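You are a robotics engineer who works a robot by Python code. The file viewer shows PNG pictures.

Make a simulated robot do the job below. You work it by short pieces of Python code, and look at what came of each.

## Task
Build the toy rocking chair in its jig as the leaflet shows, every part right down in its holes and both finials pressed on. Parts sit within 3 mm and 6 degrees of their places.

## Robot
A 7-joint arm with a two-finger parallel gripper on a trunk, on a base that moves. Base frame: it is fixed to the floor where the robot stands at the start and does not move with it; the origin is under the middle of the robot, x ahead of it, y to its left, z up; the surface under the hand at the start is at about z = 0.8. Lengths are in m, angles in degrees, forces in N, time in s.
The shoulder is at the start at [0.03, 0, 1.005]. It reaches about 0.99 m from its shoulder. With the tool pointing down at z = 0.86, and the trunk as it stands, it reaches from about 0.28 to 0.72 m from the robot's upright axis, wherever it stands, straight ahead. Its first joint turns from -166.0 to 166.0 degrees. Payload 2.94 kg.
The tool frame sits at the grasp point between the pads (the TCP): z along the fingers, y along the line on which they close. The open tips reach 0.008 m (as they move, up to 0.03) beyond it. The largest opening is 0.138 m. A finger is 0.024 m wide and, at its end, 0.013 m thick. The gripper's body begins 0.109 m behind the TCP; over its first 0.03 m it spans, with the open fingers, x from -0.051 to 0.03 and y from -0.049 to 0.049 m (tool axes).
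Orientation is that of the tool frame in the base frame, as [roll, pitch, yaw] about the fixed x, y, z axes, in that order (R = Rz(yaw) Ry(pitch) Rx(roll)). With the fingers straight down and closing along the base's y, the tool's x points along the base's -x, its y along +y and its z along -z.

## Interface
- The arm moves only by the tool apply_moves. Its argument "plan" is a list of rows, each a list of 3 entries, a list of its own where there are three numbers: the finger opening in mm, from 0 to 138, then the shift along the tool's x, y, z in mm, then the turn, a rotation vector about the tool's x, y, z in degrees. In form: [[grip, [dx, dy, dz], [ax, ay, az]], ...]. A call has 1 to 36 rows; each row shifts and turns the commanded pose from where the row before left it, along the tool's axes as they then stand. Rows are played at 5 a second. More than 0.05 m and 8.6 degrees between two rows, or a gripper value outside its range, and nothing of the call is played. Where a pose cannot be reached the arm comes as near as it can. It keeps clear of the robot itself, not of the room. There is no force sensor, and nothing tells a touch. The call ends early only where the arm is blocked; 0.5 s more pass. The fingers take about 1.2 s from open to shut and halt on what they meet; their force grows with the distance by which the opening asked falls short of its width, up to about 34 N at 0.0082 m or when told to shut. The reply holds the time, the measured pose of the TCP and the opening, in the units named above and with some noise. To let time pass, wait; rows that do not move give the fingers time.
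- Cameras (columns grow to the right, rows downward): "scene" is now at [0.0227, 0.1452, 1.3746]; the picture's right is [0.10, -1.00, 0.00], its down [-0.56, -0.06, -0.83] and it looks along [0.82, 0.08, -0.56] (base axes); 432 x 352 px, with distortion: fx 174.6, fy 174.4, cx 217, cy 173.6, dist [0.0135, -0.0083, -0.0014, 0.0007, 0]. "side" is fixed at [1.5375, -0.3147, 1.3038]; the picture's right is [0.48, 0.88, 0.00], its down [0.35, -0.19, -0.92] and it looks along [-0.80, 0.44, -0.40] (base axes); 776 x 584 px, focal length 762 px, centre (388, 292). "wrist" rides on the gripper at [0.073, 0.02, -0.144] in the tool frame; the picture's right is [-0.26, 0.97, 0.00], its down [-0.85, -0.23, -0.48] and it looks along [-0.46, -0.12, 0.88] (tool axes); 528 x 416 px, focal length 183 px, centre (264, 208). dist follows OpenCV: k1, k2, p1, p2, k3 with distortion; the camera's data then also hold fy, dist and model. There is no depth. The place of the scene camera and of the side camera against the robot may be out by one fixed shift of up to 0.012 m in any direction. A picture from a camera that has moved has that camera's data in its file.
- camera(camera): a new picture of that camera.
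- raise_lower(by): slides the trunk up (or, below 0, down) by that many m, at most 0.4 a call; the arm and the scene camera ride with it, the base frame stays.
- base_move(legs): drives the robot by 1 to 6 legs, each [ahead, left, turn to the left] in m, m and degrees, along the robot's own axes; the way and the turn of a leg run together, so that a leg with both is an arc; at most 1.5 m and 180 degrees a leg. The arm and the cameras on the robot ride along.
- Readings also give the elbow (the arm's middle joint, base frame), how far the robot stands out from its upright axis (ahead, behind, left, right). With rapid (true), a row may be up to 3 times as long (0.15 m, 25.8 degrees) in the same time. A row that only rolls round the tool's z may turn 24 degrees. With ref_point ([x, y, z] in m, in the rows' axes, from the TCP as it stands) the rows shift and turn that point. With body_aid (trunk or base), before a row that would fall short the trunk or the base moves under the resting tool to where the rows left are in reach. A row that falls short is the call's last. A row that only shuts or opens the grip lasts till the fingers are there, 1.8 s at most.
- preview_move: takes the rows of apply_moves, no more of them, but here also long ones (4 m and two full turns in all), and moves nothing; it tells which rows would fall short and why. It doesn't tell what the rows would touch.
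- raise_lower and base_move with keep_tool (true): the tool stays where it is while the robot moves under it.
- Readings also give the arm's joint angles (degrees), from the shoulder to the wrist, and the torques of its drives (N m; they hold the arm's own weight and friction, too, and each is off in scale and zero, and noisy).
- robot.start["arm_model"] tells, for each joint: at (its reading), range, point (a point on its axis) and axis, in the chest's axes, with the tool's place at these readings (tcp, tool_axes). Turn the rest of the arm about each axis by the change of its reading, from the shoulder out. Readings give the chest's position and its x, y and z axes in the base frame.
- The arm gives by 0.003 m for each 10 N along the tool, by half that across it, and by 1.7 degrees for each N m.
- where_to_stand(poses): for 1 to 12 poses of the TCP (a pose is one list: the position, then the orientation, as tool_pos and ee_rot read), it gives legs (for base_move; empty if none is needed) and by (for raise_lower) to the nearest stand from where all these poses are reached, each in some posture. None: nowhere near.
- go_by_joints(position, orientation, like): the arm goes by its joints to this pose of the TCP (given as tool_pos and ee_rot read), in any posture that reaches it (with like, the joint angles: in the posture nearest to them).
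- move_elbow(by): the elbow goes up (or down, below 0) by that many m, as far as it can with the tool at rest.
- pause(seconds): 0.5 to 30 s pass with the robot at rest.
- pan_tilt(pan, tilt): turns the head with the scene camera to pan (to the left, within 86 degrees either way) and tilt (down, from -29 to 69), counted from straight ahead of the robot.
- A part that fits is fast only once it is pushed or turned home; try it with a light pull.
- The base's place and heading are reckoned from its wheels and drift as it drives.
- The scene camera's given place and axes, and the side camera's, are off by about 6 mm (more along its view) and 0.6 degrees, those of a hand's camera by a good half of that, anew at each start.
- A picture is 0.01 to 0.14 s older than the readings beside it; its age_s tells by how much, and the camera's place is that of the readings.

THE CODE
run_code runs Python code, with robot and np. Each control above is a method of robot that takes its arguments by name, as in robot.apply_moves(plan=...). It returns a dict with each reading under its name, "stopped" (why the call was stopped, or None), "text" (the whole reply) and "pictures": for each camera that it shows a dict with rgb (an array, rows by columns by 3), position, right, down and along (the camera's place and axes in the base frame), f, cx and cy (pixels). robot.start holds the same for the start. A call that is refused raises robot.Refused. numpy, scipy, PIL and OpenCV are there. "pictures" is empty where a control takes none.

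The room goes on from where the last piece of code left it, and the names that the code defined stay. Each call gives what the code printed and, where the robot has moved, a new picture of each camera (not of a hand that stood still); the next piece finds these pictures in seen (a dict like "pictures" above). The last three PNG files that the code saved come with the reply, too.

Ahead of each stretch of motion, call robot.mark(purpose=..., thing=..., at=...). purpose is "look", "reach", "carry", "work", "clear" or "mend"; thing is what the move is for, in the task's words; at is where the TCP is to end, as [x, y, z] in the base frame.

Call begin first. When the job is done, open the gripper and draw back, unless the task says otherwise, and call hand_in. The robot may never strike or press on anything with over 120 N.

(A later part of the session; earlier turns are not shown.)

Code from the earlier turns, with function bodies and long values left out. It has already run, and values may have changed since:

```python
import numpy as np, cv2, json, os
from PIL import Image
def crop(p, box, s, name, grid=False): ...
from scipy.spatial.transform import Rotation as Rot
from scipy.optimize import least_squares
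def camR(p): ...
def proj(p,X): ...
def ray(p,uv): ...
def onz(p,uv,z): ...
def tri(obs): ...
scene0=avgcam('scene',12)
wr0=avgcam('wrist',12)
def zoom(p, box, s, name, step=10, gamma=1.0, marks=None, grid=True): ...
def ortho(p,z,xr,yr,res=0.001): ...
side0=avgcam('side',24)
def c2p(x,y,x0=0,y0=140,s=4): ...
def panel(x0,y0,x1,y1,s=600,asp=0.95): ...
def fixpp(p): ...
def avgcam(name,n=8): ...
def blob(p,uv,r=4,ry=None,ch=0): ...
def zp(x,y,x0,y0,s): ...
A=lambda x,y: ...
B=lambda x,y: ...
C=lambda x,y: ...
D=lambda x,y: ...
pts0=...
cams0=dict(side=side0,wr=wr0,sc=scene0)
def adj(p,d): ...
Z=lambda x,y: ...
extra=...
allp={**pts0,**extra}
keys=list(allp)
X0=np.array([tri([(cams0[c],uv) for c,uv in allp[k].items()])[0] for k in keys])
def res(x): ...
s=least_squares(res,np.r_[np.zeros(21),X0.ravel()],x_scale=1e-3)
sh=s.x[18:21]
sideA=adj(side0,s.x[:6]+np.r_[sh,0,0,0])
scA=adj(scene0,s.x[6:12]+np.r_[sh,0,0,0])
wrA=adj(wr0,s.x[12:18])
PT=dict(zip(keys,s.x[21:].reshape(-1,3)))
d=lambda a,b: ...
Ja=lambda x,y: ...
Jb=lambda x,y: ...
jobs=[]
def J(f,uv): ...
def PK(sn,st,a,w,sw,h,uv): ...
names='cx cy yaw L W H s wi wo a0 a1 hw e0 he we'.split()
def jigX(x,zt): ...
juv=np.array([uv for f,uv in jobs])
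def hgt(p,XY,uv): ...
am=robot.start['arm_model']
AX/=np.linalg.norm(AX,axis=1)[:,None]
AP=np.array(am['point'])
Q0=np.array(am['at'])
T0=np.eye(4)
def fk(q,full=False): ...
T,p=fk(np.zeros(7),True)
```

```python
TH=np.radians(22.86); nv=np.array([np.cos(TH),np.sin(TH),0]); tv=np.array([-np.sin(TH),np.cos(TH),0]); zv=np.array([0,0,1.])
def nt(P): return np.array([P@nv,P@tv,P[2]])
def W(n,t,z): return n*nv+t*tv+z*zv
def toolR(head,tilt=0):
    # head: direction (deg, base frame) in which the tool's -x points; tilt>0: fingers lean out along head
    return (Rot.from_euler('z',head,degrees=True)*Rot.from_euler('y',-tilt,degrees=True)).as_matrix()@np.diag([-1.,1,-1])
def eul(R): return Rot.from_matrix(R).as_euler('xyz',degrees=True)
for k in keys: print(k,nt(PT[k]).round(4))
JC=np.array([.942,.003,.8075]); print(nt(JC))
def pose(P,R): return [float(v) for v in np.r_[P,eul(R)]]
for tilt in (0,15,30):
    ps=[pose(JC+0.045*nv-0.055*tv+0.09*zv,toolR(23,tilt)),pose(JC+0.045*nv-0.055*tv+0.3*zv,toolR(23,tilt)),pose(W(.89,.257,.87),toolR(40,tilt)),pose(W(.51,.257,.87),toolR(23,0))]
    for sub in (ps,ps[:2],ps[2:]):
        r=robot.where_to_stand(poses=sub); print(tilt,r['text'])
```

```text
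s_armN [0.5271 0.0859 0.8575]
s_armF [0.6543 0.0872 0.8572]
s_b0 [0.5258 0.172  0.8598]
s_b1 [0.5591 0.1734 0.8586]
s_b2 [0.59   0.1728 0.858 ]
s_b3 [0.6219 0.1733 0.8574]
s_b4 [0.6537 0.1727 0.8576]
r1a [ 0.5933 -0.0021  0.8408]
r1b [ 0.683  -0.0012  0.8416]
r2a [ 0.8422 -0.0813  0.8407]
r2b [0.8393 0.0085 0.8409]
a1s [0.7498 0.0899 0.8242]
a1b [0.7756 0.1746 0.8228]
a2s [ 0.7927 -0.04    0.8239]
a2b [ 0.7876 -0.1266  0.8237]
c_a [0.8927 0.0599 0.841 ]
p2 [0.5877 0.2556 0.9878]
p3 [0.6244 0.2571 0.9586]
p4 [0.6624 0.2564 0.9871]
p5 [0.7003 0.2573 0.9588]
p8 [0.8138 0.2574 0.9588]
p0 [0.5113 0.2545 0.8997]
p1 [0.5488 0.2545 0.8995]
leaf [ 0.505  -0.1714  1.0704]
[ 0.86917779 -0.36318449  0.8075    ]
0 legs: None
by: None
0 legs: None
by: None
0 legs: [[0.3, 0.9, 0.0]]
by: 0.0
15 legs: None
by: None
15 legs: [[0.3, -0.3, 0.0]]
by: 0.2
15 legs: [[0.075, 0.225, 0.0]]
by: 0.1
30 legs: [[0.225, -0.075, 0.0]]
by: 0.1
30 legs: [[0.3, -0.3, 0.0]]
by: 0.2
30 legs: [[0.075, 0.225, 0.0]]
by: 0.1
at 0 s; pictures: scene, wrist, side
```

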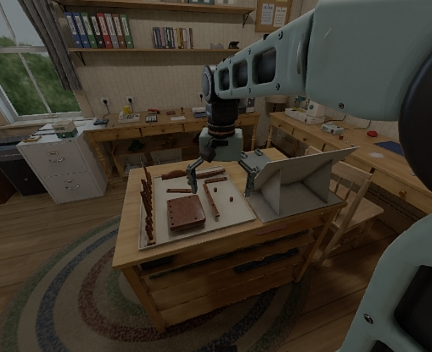

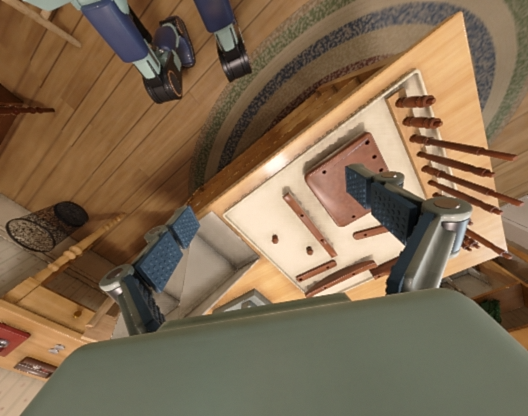

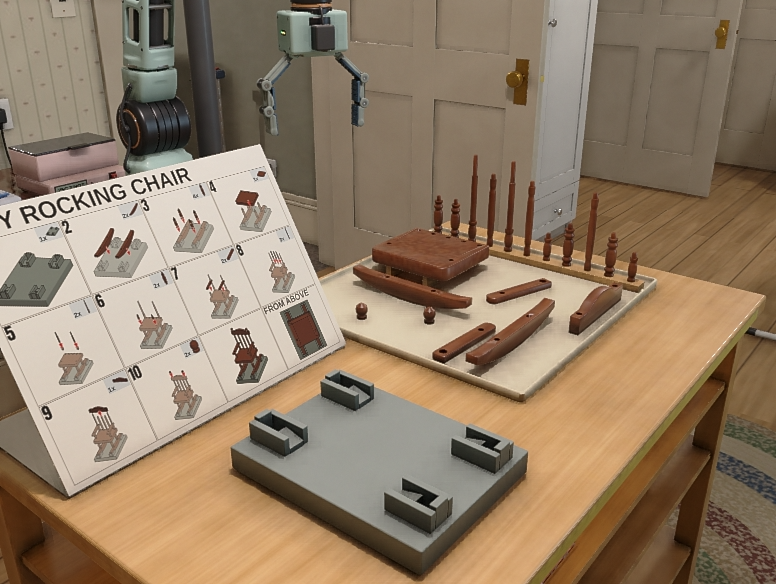

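```python
def orthoNT(p,z,nr,tr,res=0.0002,step=0.01,gamma=0.8,lines=False):
    ns=np.arange(nr[1],nr[0],-res); ts=np.arange(tr[1],tr[0],-res)
    N,T=np.meshgrid(ns,ts,indexing='ij'); P=N[...,None]*nv+T[...,None]*tv+z*zv
    uv=proj(p,P).astype(np.float32)
    c=cv2.remap(p['rgbf'],uv[...,0],uv[...,1],cv2.INTER_CUBIC); c=(np.clip(c/255,0,1)**gamma*255).astype(np.uint8)
    for n in np.arange(np.ceil(nr[0]/step)*step,nr[1],step):
        r=int(round((nr[1]-n)/res)); cv2.line(c,(0,r),(c.shape[1] if lines else 10,r),(0,255,255),1); cv2.putText(c,'%d'%round(n*1000),(10,r+4),0,.4,(0,255,255))
    for t in np.arange(np.ceil(tr[0]/step)*step,tr[1],step):
        r=int(round((tr[1]-t)/res)); cv2.line(c,(r,0),(r,c.shape[0] if lines else 10),(0,255,255),1); cv2.putText(c,'%d'%round(t*1000),(r-12,22),0,.4,(0,255,255))
    return c
Image.fromarray(np.hstack([orthoNT(wrA,.8575,(.49,.69),(.02,.21),.00025),orthoNT(sideA,.8575,(.49,.69),(.02,.21),.00025)])).save('a.png')
Image.fromarray(orthoNT(wrA,.8125,(.42,.95),(-.22,.40),.0005,step=.02)).save('b.png')
# seat corner near the side camera: top and bottom edge
c=W(.662,.052,0)
print('seat top/bottom',hgt(sideA,c,A(870,437)),hgt(sideA,c,A(880,546)))
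print('arm2 end', nt(onz(sideA,B(130,637),.8238)), hgt(sideA,onz(sideA,B(130,637),.8238),B(130,683)))
print('crest end', nt(onz(sideA,B(1084,374),.841)), hgt(sideA,onz(sideA,B(1084,374),.841),B(1072,487)), nt(onz(sideA,B(1016,356),.841)), nt(onz(sideA,blob(sideA,B(1324,142),4.5,2.5),.841)), nt(PT['c_a']))
print('stand', [nt(onz(sideA,A(*uv),.8125)).round(3) for uv in ((715,600),(388,500))])
for i in range(4):
    r=robot.camera(camera='wrist'); print(r.get('tool_pos'),r.get('time'),r['pictures']['wrist']['position'])
print(r['text'])
```

```text
seat top/bottom 0.8543603662512238 0.8336391241587491
arm2 end [ 0.79679894 -0.13790145  0.8238    ] 0.8139462978570858
crest end [0.90152635 0.04532887 0.841     ] 0.815647379245279 [0.88706964 0.04455832 0.841     ] [0.89153375 0.18751893 0.841     ] [0.89270059 0.05991171 0.84104708]
stand [array([0.626, 0.055, 0.812]), array([0.55 , 0.055, 0.812])]
None None [0.3192 0.2024 1.1972]
None None [0.3192 0.2024 1.1972]
None None [0.3192 0.2024 1.1972]
None None [0.3192 0.2024 1.1972]
taken
at 0 s; pictures: a.png, b.png
```

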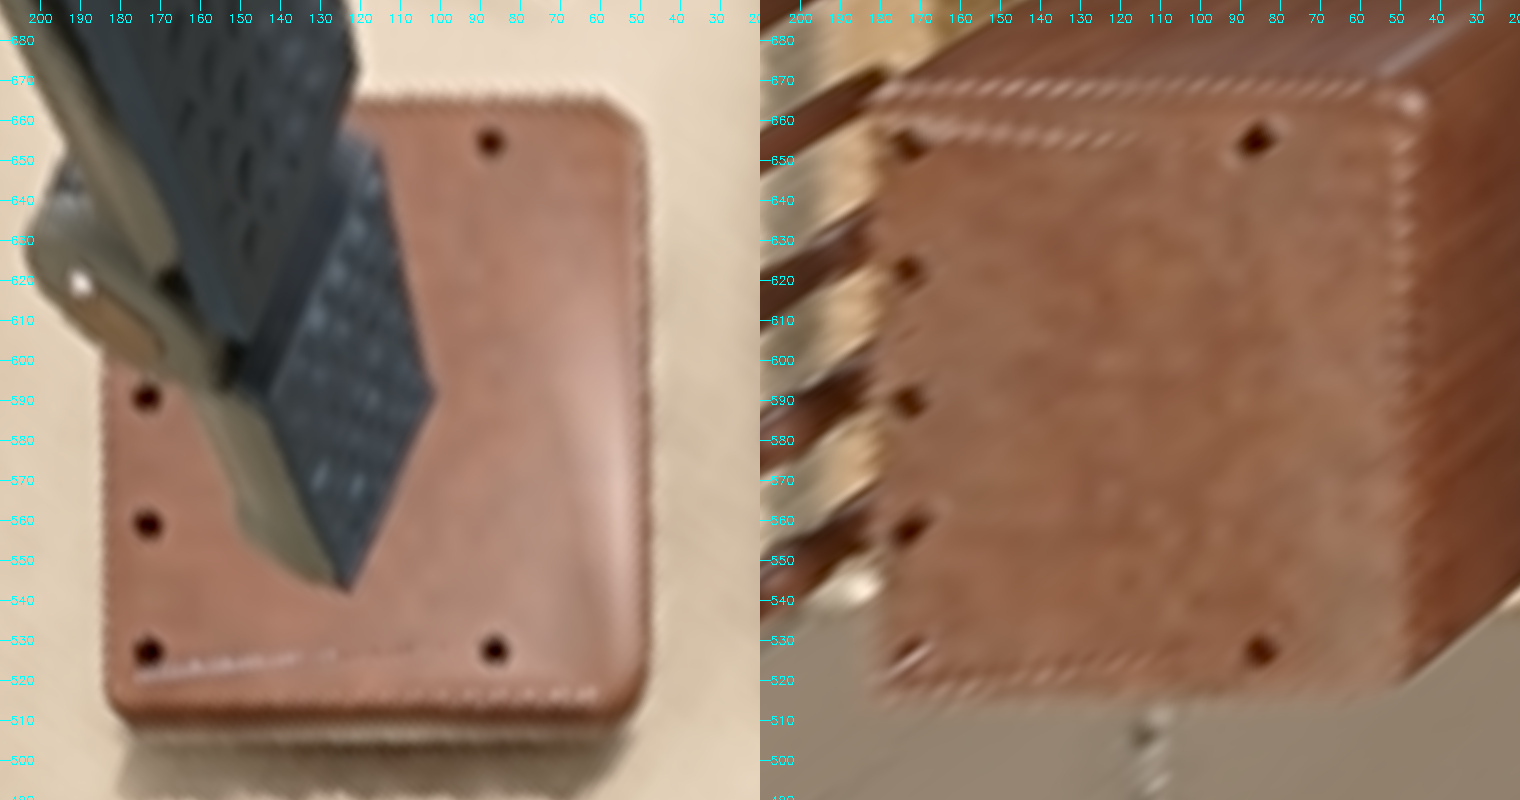

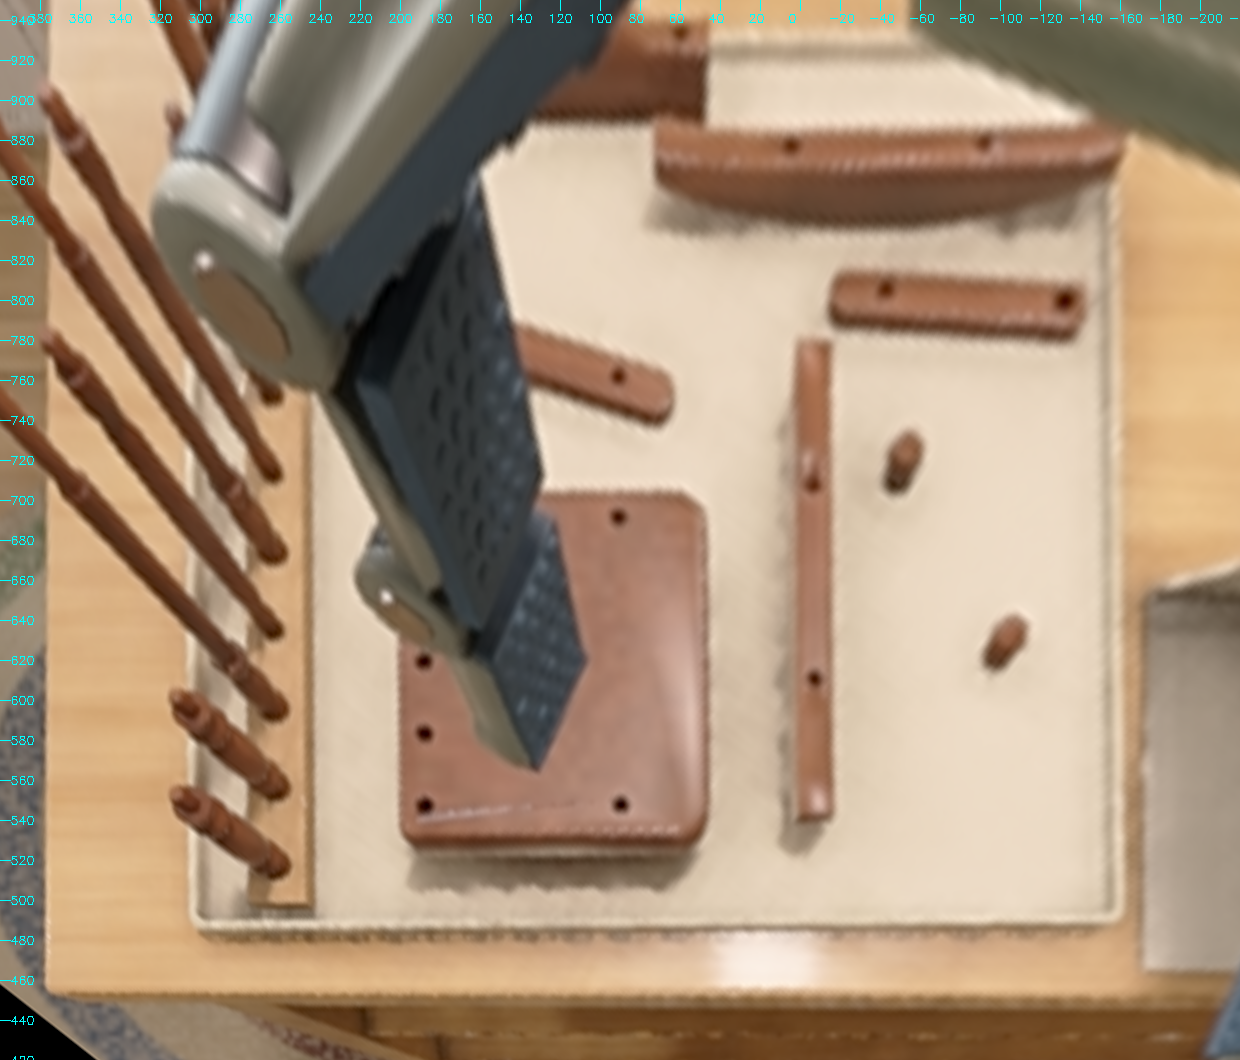

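```python
zoom(wr0,(130,190,220,300),10,'a.png',gamma=0.7)
zoom(wr0,(335,150,425,260),10,'b.png',gamma=0.6)
zoom(side0,(245,0,385,145),8,'c.png',gamma=0.8)
for nm,uv in dict(cab1=(57,203),cab2=(104,196),desk=(113,187),shelf=(124,177),deskR=(252,152),chair=(316,268),chair2=(355,247),bin=(22,195),tlegNL=(162,333),tlegNR=(297,281)).items(): print(nm,nt(onz(scA,uv,0.0)).round(2))
for nm,uv in dict(desktopL=(84,131),desktopR=(260,115),cabtop=(17,145),cabtop2=(75,139)).items(): print(nm,nt(onz(scA,uv,0.75)).round(2))
r=robot.where_to_stand(poses=[pose(W(1.0,-.36,.9),toolR(203,0)),pose(W(.81,-.43,1.1),toolR(203,0)),pose(W(.8,.257,.87),toolR(203,0))]); print(r['text'], r.keys())
```

```text
cab1 [1.97 1.44 0.  ]
cab2 [1.94 0.96 0.  ]
desk [2.09 0.89 0.  ]
shelf [2.28 0.78 0.  ]
deskR [ 2.41 -1.2   0.  ]
chair [ 0.52 -0.79  0.  ]
chair2 [ 0.56 -1.23  0.  ]
bin [2.25 1.9  0.  ]
tlegNL [0.48 0.37 0.  ]
tlegNR [ 0.48 -0.59  0.  ]
desktopL [2.04 0.9  0.75]
desktopR [ 1.98 -1.    0.75]
cabtop [1.85 1.35 0.75]
cabtop2 [1.84 0.92 0.75]
legs: None
by: None dict_keys(['stopped', 'text', 'legs', 'by', 'pictures'])
at 0 s; pictures: scene, wrist, side, a.png, b.png, c.png
```

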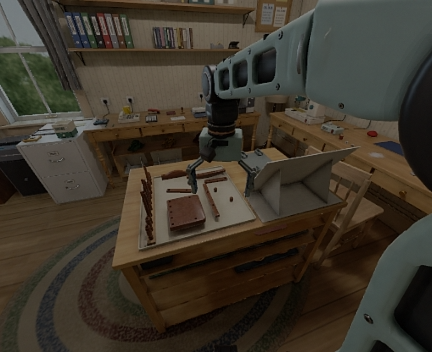

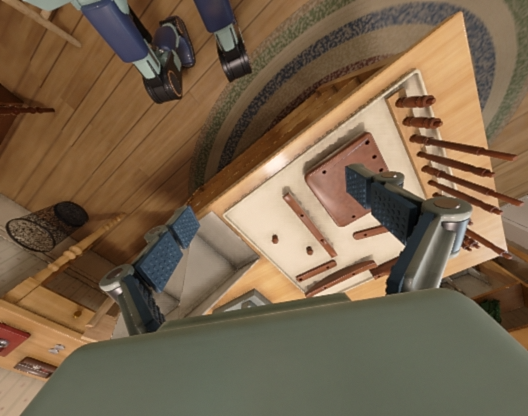

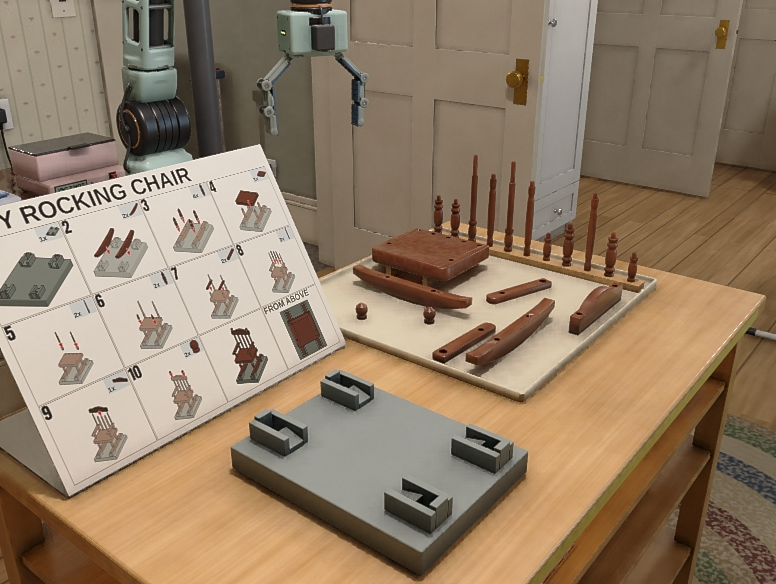

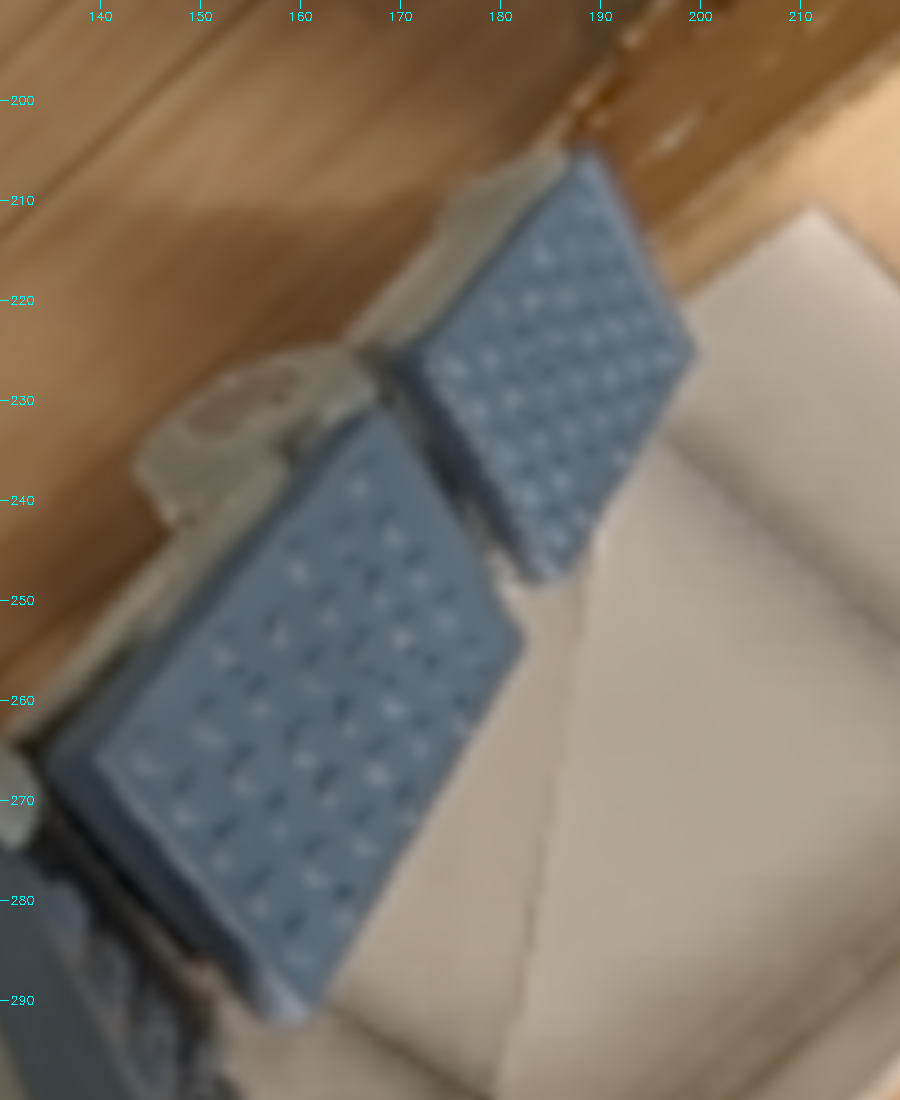

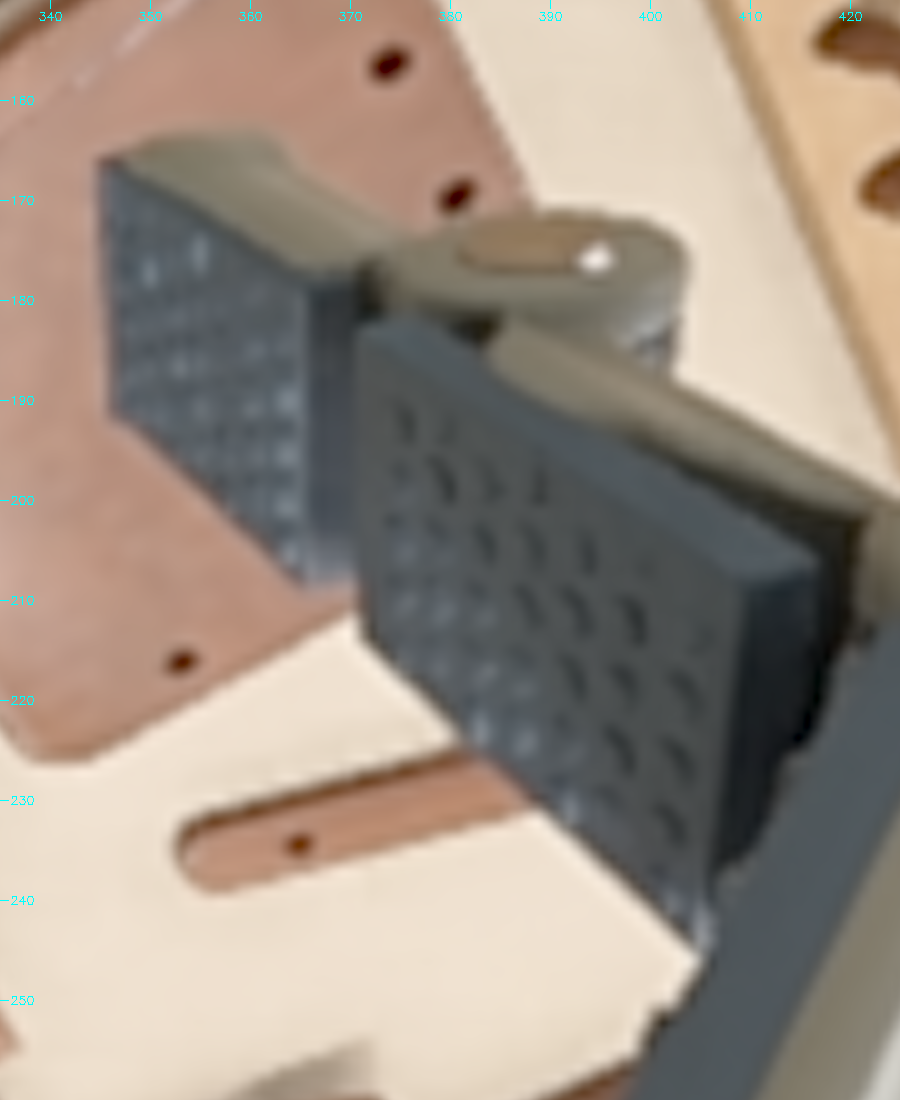

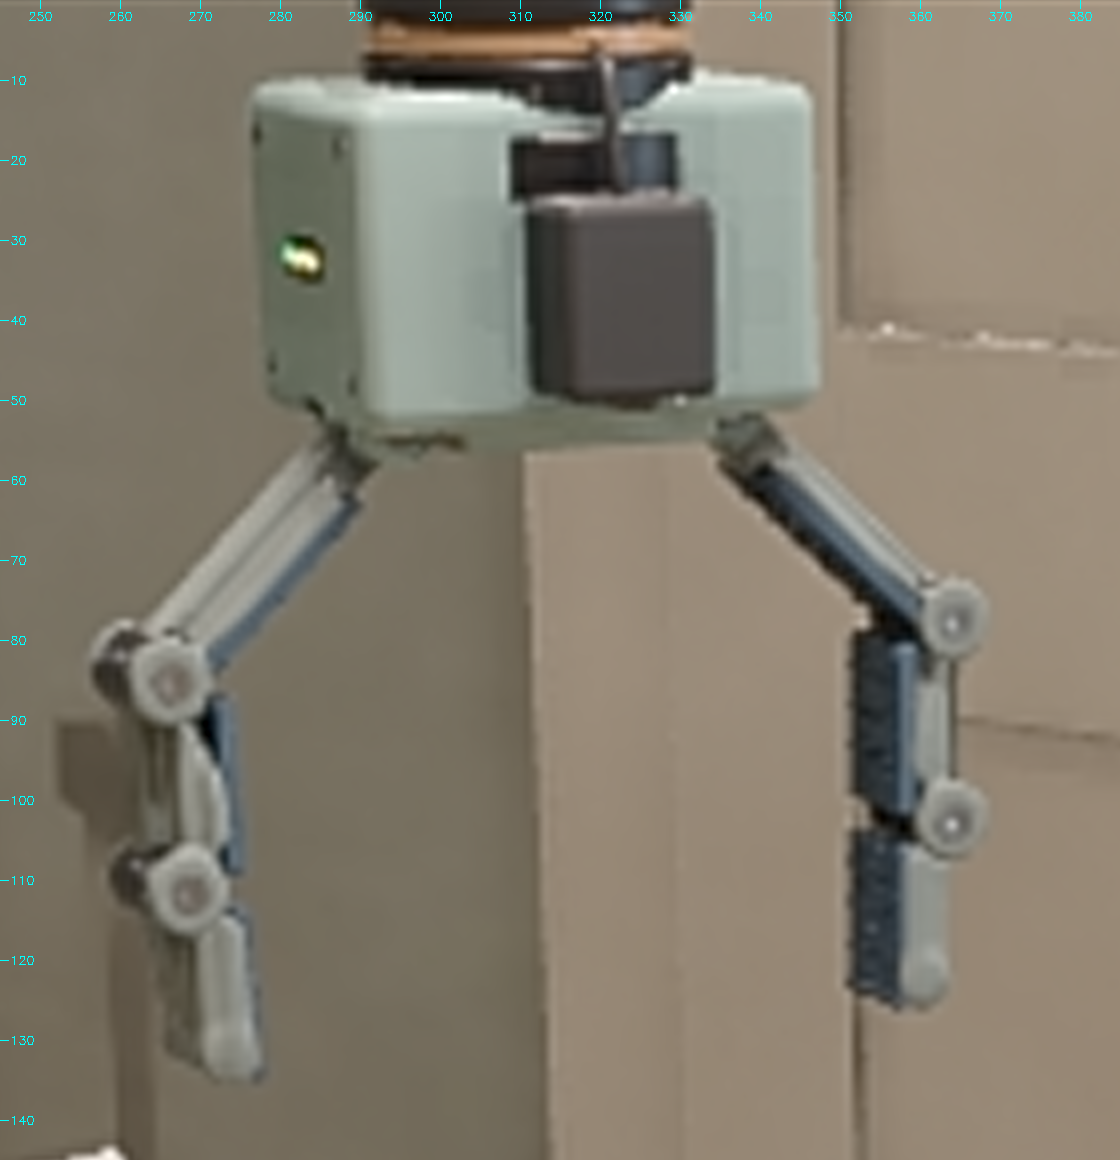

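```python
def Tof(r):
    T=np.eye(4); T[:3,:3]=Rot.from_euler('xyz',r['ee_rot'],degrees=True).as_matrix(); T[:3,3]=r['tool_pos']; return T
def Tcam(p):
    T=np.eye(4); T[:3,:3]=camR(p); T[:3,3]=p['position']; return T
def mkcam(T,base):
    q={k:v for k,v in base.items() if k!='all'}; q['position']=T[:3,3].copy(); q['right'],q['down'],q['along']=T[:3,:3].T.copy(); return q
def dT(d):
    T=np.eye(4); T[:3,:3]=Rot.from_rotvec(d[3:6]).as_matrix(); T[:3,3]=d[:3]; return T
inv=np.linalg.inv
HE0=inv(Tof(robot.start))@Tcam(wr0); print(HE0.round(4))
print(robot.start['text'][:1500])
La=lambda x,y:zp(x,y,130,190,10); Lb=lambda x,y:zp(x,y,335,150,10)
puv=np.array([La(590,147),La(698,352),La(418,360),La(553,585),La(378,412),La(526,645),La(97,762),La(305,1020),
              Lb(98,158),Lb(110,412),Lb(307,285),Lb(303,587),Lb(357,335),Lb(363,635),Lb(745,580),Lb(700,958)])
def padX(x):
    w,w2,z1,z2,z3,z4,g2=x
    return np.array([(sx*(w if i<2 else w2),sy*(0.06895 if i<2 else g2),z) for sy in (-1,1) for i,z in enumerate((z1,z2,z3,z4)) for sx in (1,-1)])
def rs(x):
    c=mkcam(HE0@dT(x[:6]),wr0); return np.r_[(proj(c,padX(x[6:]))-puv).ravel()/.3,x[:3]/.003,x[3:6]/.004,(x[8]-.008)/.0005]
sp=least_squares(rs,np.r_[np.zeros(6),.012,.012,.008,-.025,-.03,-.06,.069],x_scale=1e-3); print((sp.x*1000).round(2),(sp.fun*.3).round(2))
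print((HE0@dT(sp.x[:6])).round(4))
```

```text
[[-0.2641 -0.8488 -0.458   0.0717]
 [ 0.9645 -0.2331 -0.1242  0.0196]
 [-0.0013 -0.4746  0.8802 -0.1461]
 [ 0.      0.      0.      1.    ]]
time: 0.0
tool_pos: [0.3909, 0.1829, 1.0511]
ee_rot: [-180.0, 0.0, -179.9]
finger_gap: 0.1379
joint angles: [-18.4, 3.5, 8.7, 98.4, -0.5, 78.1, 27.2]
joint torques: [-0.11, -10.25, 0.78, -7.25, -0.05, -0.06, 0.09]
elbow: [0.0785, 0.0244, 1.3599]
trunk travel left (down, up): [-0.225, 0.229]
robot x, y, heading: [0.0017, 0.0001, 0.1]
stands out: [0.443, 0.283, 0.283, 0.283]
chest position: [0.0002, 0.0007, 1.0046]
chest axes: [[1.0, 0.0, 0.0], [0.0, 1.0, 0.0], [0.0, 0.0, 1.0]]
head pan, tilt: [5.6, 34.3]
[ -2.33   2.64   9.42  10.35  -0.14  -5.44  11.35  11.1    7.8  -26.14
 -32.85 -65.86  69.18] [-0.15  0.03 -0.45 -0.05  0.34 -0.46  0.69  0.22 -0.01 -0.05 -0.36 -0.09
 -0.05  0.03  0.01  0.5  -0.01 -0.38  0.35 -0.66 -0.27  0.67  0.42  0.39
  0.52 -0.46 -0.26 -0.05 -0.37  0.29 -0.18 -0.24 -0.23  0.26  0.94  0.78
 -0.01 -0.41 -0.12]
[[-0.2595 -0.8549 -0.4492  0.0657]
 [ 0.9657 -0.2291 -0.122   0.0156]
 [ 0.0014 -0.4654  0.8851 -0.1391]
 [ 0.      0.      0.      1.    ]]
at 0 s; pictures: none, as the robot has not moved
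```

```python
Ts=Tof(robot.start)
def onplane(p,uv,P0,N):
    d=ray(p,uv); return p['position']+d*((P0-p['position'])@N)/(d@N)
Lc=lambda x,y:zp(x,y,245,0,8)
for nm,uv in dict(Rtip=(899,1008),Ltip=(266,1078),Rk1=(951,820),Rk2=(953,618),Lk1=(189,892),Lk2=(173,683),Rb=(899,845),Rm1=(899,812),Rm2=(897,645),Rout=(948,975),Lout=(203,1045)).items():
    P=onplane(sideA,Lc(*uv),Ts[:3,3]+[.012,0,0],np.array([1.,0,0])); print(nm,((inv(Ts)@np.r_[P,1])[:3]*1000).round(1))
for nm,uv in dict(bR=(820,405),bL=(368,420)).items():
    P=onplane(sideA,Lc(*uv),Ts[:3,3]+[.03,0,0],np.array([1.,0,0])); print(nm,((inv(Ts)@np.r_[P,1])[:3]*1000).round(1))
def padX2(x):
    w,w2,z1,z2,z3,z4,g2,g1=x
    return np.array([(sx*(w if i<2 else w2),sy*(g1 if i<2 else g2),z) for sy in (-1,1) for i,z in enumerate((z1,z2,z3,z4)) for sx in (1,-1)])
def rs(x):
    c=mkcam(HE0@dT(x[:6]),wr0); return np.r_[(proj(c,padX2(x[6:]))-puv).ravel()/.3,x[:3]/.003,x[3:6]/.004,(x[8]-.008)/.0005]
sp=least_squares(rs,np.r_[np.zeros(6),.012,.012,.008,-.025,-.03,-.06,.069,.069],x_scale=1e-3); print((sp.x*1000).round(2),(sp.fun*.3).round(2))
print((HE0@dT(sp.x[:6])).round(4))
```

```text
Rtip [-12.1  69.   -0.3]
Ltip [-11.9 -69.3  -0.1]
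Rk1 [-12.1  81.6 -37.3]
Rk2 [-12.1  82.6 -77.3]
Lk1 [-11.9 -82.8 -37.3]
Lk2 [-11.9 -83.3 -76.6]
Rb [-12.1  69.7 -33.3]
Rm1 [-12.1  69.8 -39.9]
Rm2 [-12.1  70.  -72.9]
Rout [-12.1  80.4  -6. ]
Lout [-11.9 -81.9  -7.8]
bR [ -30.1   45.2 -122.1]
bL [ -29.9  -48.4 -124.3]
[ -2.44   3.08   0.23  10.14  -0.18  -5.41  12.01  11.75   8.03 -27.84
 -34.94 -69.88  73.24  73.  ] [-0.18  0.06 -0.48 -0.03  0.33 -0.46  0.68  0.21 -0.02 -0.05 -0.36 -0.09
 -0.05  0.03  0.01  0.5   0.02 -0.38  0.38 -0.65 -0.26  0.66  0.43  0.37
  0.52 -0.47 -0.26 -0.06 -0.37  0.3  -0.19 -0.23 -0.24  0.31  0.02  0.76
 -0.01 -0.41  0.02]
[[-0.2596 -0.8548 -0.4493  0.0696]
 [ 0.9657 -0.2291 -0.122   0.0165]
 [ 0.0014 -0.4656  0.885  -0.1474]
 [ 0.      0.      0.      1.    ]]
at 0 s; pictures: none, as the robot has not moved
```

```python
LOG=[]
def snap(r=None,n=6,tag=''):
    w=avgcam('wrist',n); s=avgcam('side',n); w.pop('all'); s.pop('all')
    e=dict(w=w,s=s,r={k:v for k,v in r.items() if k!='pictures'} if r else None,tag=tag); LOG.append(e)
    if r: e['he']=inv(Tof(r))@Tcam(w)
    return e
def brief(r): print({k:r[k] for k in ('stopped','time','tool_pos','ee_rot','finger_gap','joint angles','chest position','robot x, y, heading') if k in r})
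LOG.append(dict(w=wr0,s=side0,r={k:v for k,v in robot.start.items() if k!='pictures'},tag='start',he=HE0))
robot.mark(purpose='reach',thing='rocker',at=[float(v) for v in W(0.54,0.013,1.05)])
r=robot.raise_lower(by=0.19,keep_tool=True); brief(r); print(r['stands out'],r['elbow'])
e=snap(r,tag='raised'); print(e['w']['position'],e['he'].round(4))
r=robot.base_move(legs=[[0.180,-0.1375,22.8]]); brief(r); print(r['text'])
e=snap(r,tag='standA'); print(e['w']['position'],e['he'].round(4))
```

```text
{'stopped': None, 'time': 3.4, 'tool_pos': [0.3922, 0.1814, 1.0503], 'ee_rot': [-180.0, 0.0, -179.9], 'finger_gap': 0.1379, 'joint angles': [-19.1, 14.8, 8.5, 117.8, -2.9, 47.6, 29.4], 'chest position': [0.0007, -0.0006, 1.1949], 'robot x, y, heading': [0.0017, 0.0001, 0.1]}
[0.445, 0.283, 0.283, 0.283] [0.1448, 0.0451, 1.5349]
[0.3199 0.2019 1.195 ] [[-0.2633 -0.8492 -0.4577  0.0723]
 [ 0.9647 -0.2311 -0.1263  0.0206]
 [ 0.0015 -0.4748  0.8801 -0.1447]
 [ 0.      0.      0.      1.    ]]
{'stopped': None, 'time': 5.5, 'tool_pos': [0.4891, 0.2191, 1.0511], 'ee_rot': [-179.9, 0.0, -157.1], 'finger_gap': 0.1379, 'joint angles': [-19.1, 14.7, 8.6, 117.8, -2.9, 47.7, 29.3], 'chest position': [0.1989, -0.1013, 1.1943], 'robot x, y, heading': [0.1974, -0.1018, 22.8]}
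time: 5.5
tool_pos: [0.4891, 0.2191, 1.0511]
ee_rot: [-179.9, 0.0, -157.1]
finger_gap: 0.1379
joint angles: [-19.1, 14.7, 8.6, 117.8, -2.9, 47.7, 29.3]
joint torques: [-0.65, -12.21, 0.85, -6.24, -0.05, -0.07, 0.02]
elbow: [0.3173, -0.0017, 1.5355]
trunk travel left (down, up): [-0.414, 0.039]
robot x, y, heading: [0.1974, -0.1018, 22.8]
stands out: [0.445, 0.283, 0.283, 0.283]
chest position: [0.1989, -0.1013, 1.1943]
chest axes: [[0.9212, 0.389, -0.0002], [-0.389, 0.9212, 0.0], [0.0002, 0.0001, 1.0]]
head pan, tilt: [5.6, 34.3]
[0.4142 0.2086 1.1965] [[-0.2615 -0.8489 -0.4593  0.0731]
 [ 0.9652 -0.2307 -0.1231  0.0192]
 [-0.0014 -0.4755  0.8797 -0.1454]
 [ 0.      0.      0.      1.    ]]
at 5 s; pictures: scene, wrist, side
```

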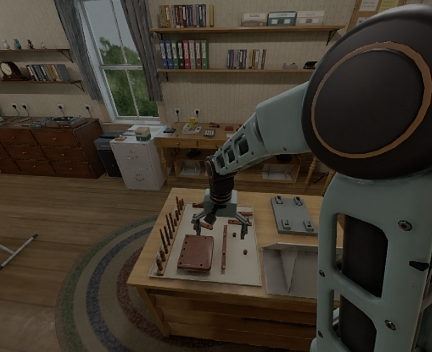

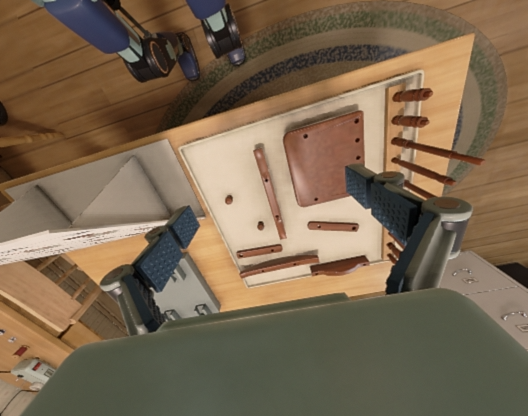

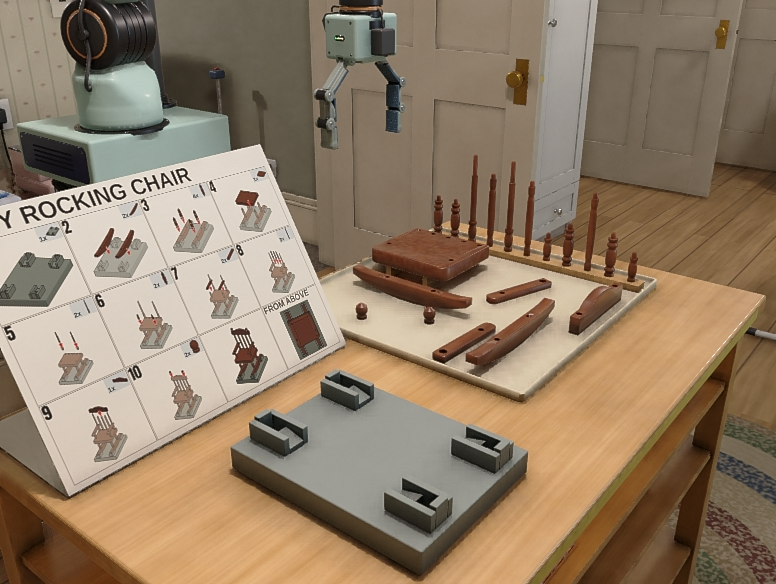

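```python
import scipy.sparse as sps
from scipy.ndimage import map_coordinates
def Tmean(Ts,w=None):
    T=np.eye(4); T[:3,:3]=Rot.from_matrix([t[:3,:3] for t in Ts]).mean(weights=w).as_matrix(); T[:3,3]=np.average([t[:3,3] for t in Ts],axis=0,weights=w); return T
def Tlog(T): return np.r_[T[:3,3],Rot.from_matrix(T[:3,:3]).as_rotvec()]
def ap(T,X): return np.asarray(X)@T[:3,:3].T+T[:3,3]
HEG=Tmean([e['he'] for e in LOG]); print(HEG.round(4))
def Tread(e): return Tmean([Tof(e['r']),Tcam(e['w'])@inv(HEG)])
def pj(Tc,f,cx,cy,X):
    c=(np.asarray(X)-Tc[:3,3])@Tc[:3,:3]; return np.stack([cx+f*c[...,0]/c[...,2],cy+f*c[...,1]/c[...,2]],-1)
pw=lambda Tc,X:pj(Tc,182.6,263.5,207.5,X); psd=lambda Tc,X:pj(Tc,761.9,387.5,291.5,X)
# generic named-parameter least squares
class Prob:
    def __init__(s): s.v={}; s.f={}
    def var(s,k,x): s.v[k]=np.array(x,float)
    def add(s,name,ks,fn): s.f[name]=(ks,fn)
    def solve(s,free=None,it=8,verbose=False):
        used=set(k for ks,fn in s.f.values() for k in ks)
        free=[k for k in (free or s.v) if k in used]; off={}; n=0
        for k in free: off[k]=n; n+=len(s.v[k])
        for t in range(it):
            Hs=np.zeros((n,n)); g=np.zeros(n); c=0
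            for name,(ks,fn) in s.f.items():
                fk_=[k for k in ks if k in off]
                if not fk_: continue
                a=[s.v[k] for k in ks]; r=fn(*a); cols=[]; idx=[]
                for i,k in enumerate(ks):
                    if k not in off: continue
                    for j in range(len(a[i])):
                        b=list(a); b[i]=a[i].copy(); b[i][j]+=1e-6; cols.append((fn(*b)-r)/1e-6); idx.append(off[k]+j)
                Jm=np.array(cols).T; w=1/np.maximum(1,np.abs(r)/2.0); c+=(w*r*r).sum()
                Hs[np.ix_(idx,idx)]+=Jm.T@(Jm*w[:,None]); g[idx]+=Jm.T@(w*r)
            dx=-np.linalg.solve(Hs+np.eye(n)*1e1,g)
            for k in free: s.v[k]=s.v[k]+dx[off[k]:off[k]+len(s.v[k])]
            if np.abs(dx).max()<2e-6: break
        s.C=np.linalg.inv(Hs+np.eye(n)*1e1); s.off=off; return c
    def sd(s,k): o=s.off[k]; return np.sqrt(np.diag(s.C)[o:o+len(s.v[k])])
    def res(s,name): ks,fn=s.f[name]; return fn(*[s.v[k] for k in ks])
    def worst(s,n=8):
        L=sorted([(float(np.abs(s.res(k)).max()),k) for k in s.f],key=lambda a:-a[0])[:n]; return [(round(a,1),k) for a,k in L]
BA=Prob(); SIDE0=Tcam(side0)
BA.var('he',np.zeros(6)); BA.add('he',['he'],lambda x:x/np.r_[.003,.003,.006,[.005]*3])
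BA.var('side',np.zeros(6)); BA.add('side',['side'],lambda x:x/np.r_[[.012]*3,[.01]*3])
BA.var('pad',sp.x[6:13]); BA.add('padz',['pad'],lambda x:np.array([(x[2]-.008)/.001]))
BA.add('pad0',['he','pad'],lambda h,x:(pw(HEG@dT(h),padX(x))-puv).ravel()/.4)
for k in ('S','A','B'): BA.var('st'+k,np.zeros(6))
BA.add('stA',['stA'],lambda x:x/1e-5); BA.add('stS',['stS'],lambda x:x/np.r_[.01,.01,.001,.001,.001,.01])
def addframe(i,st,sp_=.0007,sr=.0015):
    e=LOG[i]; e['T']=Tread(e); e['st']='st'+st; BA.var('f%d'%i,np.zeros(6)); BA.add('f%d'%i,['f%d'%i],lambda x:x/np.r_[[sp_]*3,[sr]*3])
def TT(i): e=LOG[i]; return dT(BA.v[e['st']])@e['T']@dT(BA.v['f%d'%(i%len(LOG))])
def HE(): return HEG@dT(BA.v['he'])
def WC(i): return mkcam(TT(i)@HE(),LOG[i]['w'])
def SC(i): return mkcam(SIDE0@dT(BA.v['side']),LOG[i]['s'])
def obsW(i,k,uv,sg=.25):
    T=LOG[i]['T']; uv=np.array(uv)
    BA.add(('w',i,k),[LOG[i]['st'],'f%d'%i,'he',k],lambda s,f,h,X:(pw(dT(s)@T@dT(f)@HEG@dT(h),X)-uv)/sg)
def obsS(k,uv,sg=.25):
    uv=np.array(uv); BA.add(('s',k),['side',k],lambda d,X:(psd(SIDE0@dT(d),X)-uv)/sg)
addframe(0,'S'); addframe(1,'S'); addframe(2,'A')
for k,o in allp.items():
    if k=='leaf': continue
    BA.var(k,PT[k]-[0,0,.007]); sg=.25 if k in pts0 else .8
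    if 'side' in o: obsS(k,o['side'],.8 if k=='r2b' else sg)
    if 'wr' in o: obsW(0,k,o['wr'],sg)
BA.var('c_b',W(.8915,.1875,.834)); obsS('c_b',blob(side0,B(1324,142),4.5,2.5))
for k in BA.v:
    if len(BA.v[k])==3: BA.add(('p',k),[k],lambda X,X0=BA.v[k].copy():(X-X0)/.02)
def sideTool(i,name,Xt,uv,sg=.5):
    T=LOG[i]['T']; uv=np.array(uv)
    BA.add(('st',i,name),['side',LOG[i]['st'],'f%d'%i,'pad'],lambda d,s,f,x:(psd(SIDE0@dT(d),ap(dT(s)@T@dT(f),Xt(x)))-uv).ravel()/sg)
sideTool(0,'tips',lambda x:[(-x[0],.06895,x[2]),(-x[0],-.06895,x[2])],[Lc(899,1008),Lc(266,1078)])
print(BA.solve(),BA.worst())
HOLES=list(pts0)+['c_b']
m=proj(WC(2),[BA.v[k] for k in HOLES])
zoom(LOG[2]['w'],(200,90,400,300),6,'a.png',marks=m)
zoom(LOG[2]['s'],(300,0,420,160),7,'b.png')
zoom(LOG[2]['w'],(150,240,240,330),12,'c.png')
```

```text
[[-2.630e-01 -8.490e-01 -4.583e-01  7.230e-02]
 [ 9.648e-01 -2.316e-01 -1.246e-01  1.980e-02]
 [-4.000e-04 -4.750e-01  8.800e-01 -1.454e-01]
 [ 0.000e+00  0.000e+00  0.000e+00  1.000e+00]]
58.9688845301467 [(3.5, ('w', 0, 's_b1')), (1.9, ('s', 's_b1')), (1.8, 'he'), (1.8, 'pad0'), (1.1, ('w', 0, 'r2a')), (1.0, ('w', 0, 's_armN')), (1.0, ('w', 0, 's_b2')), (1.0, 'side')]
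at 5 s; pictures: a.png, b.png, c.png
```

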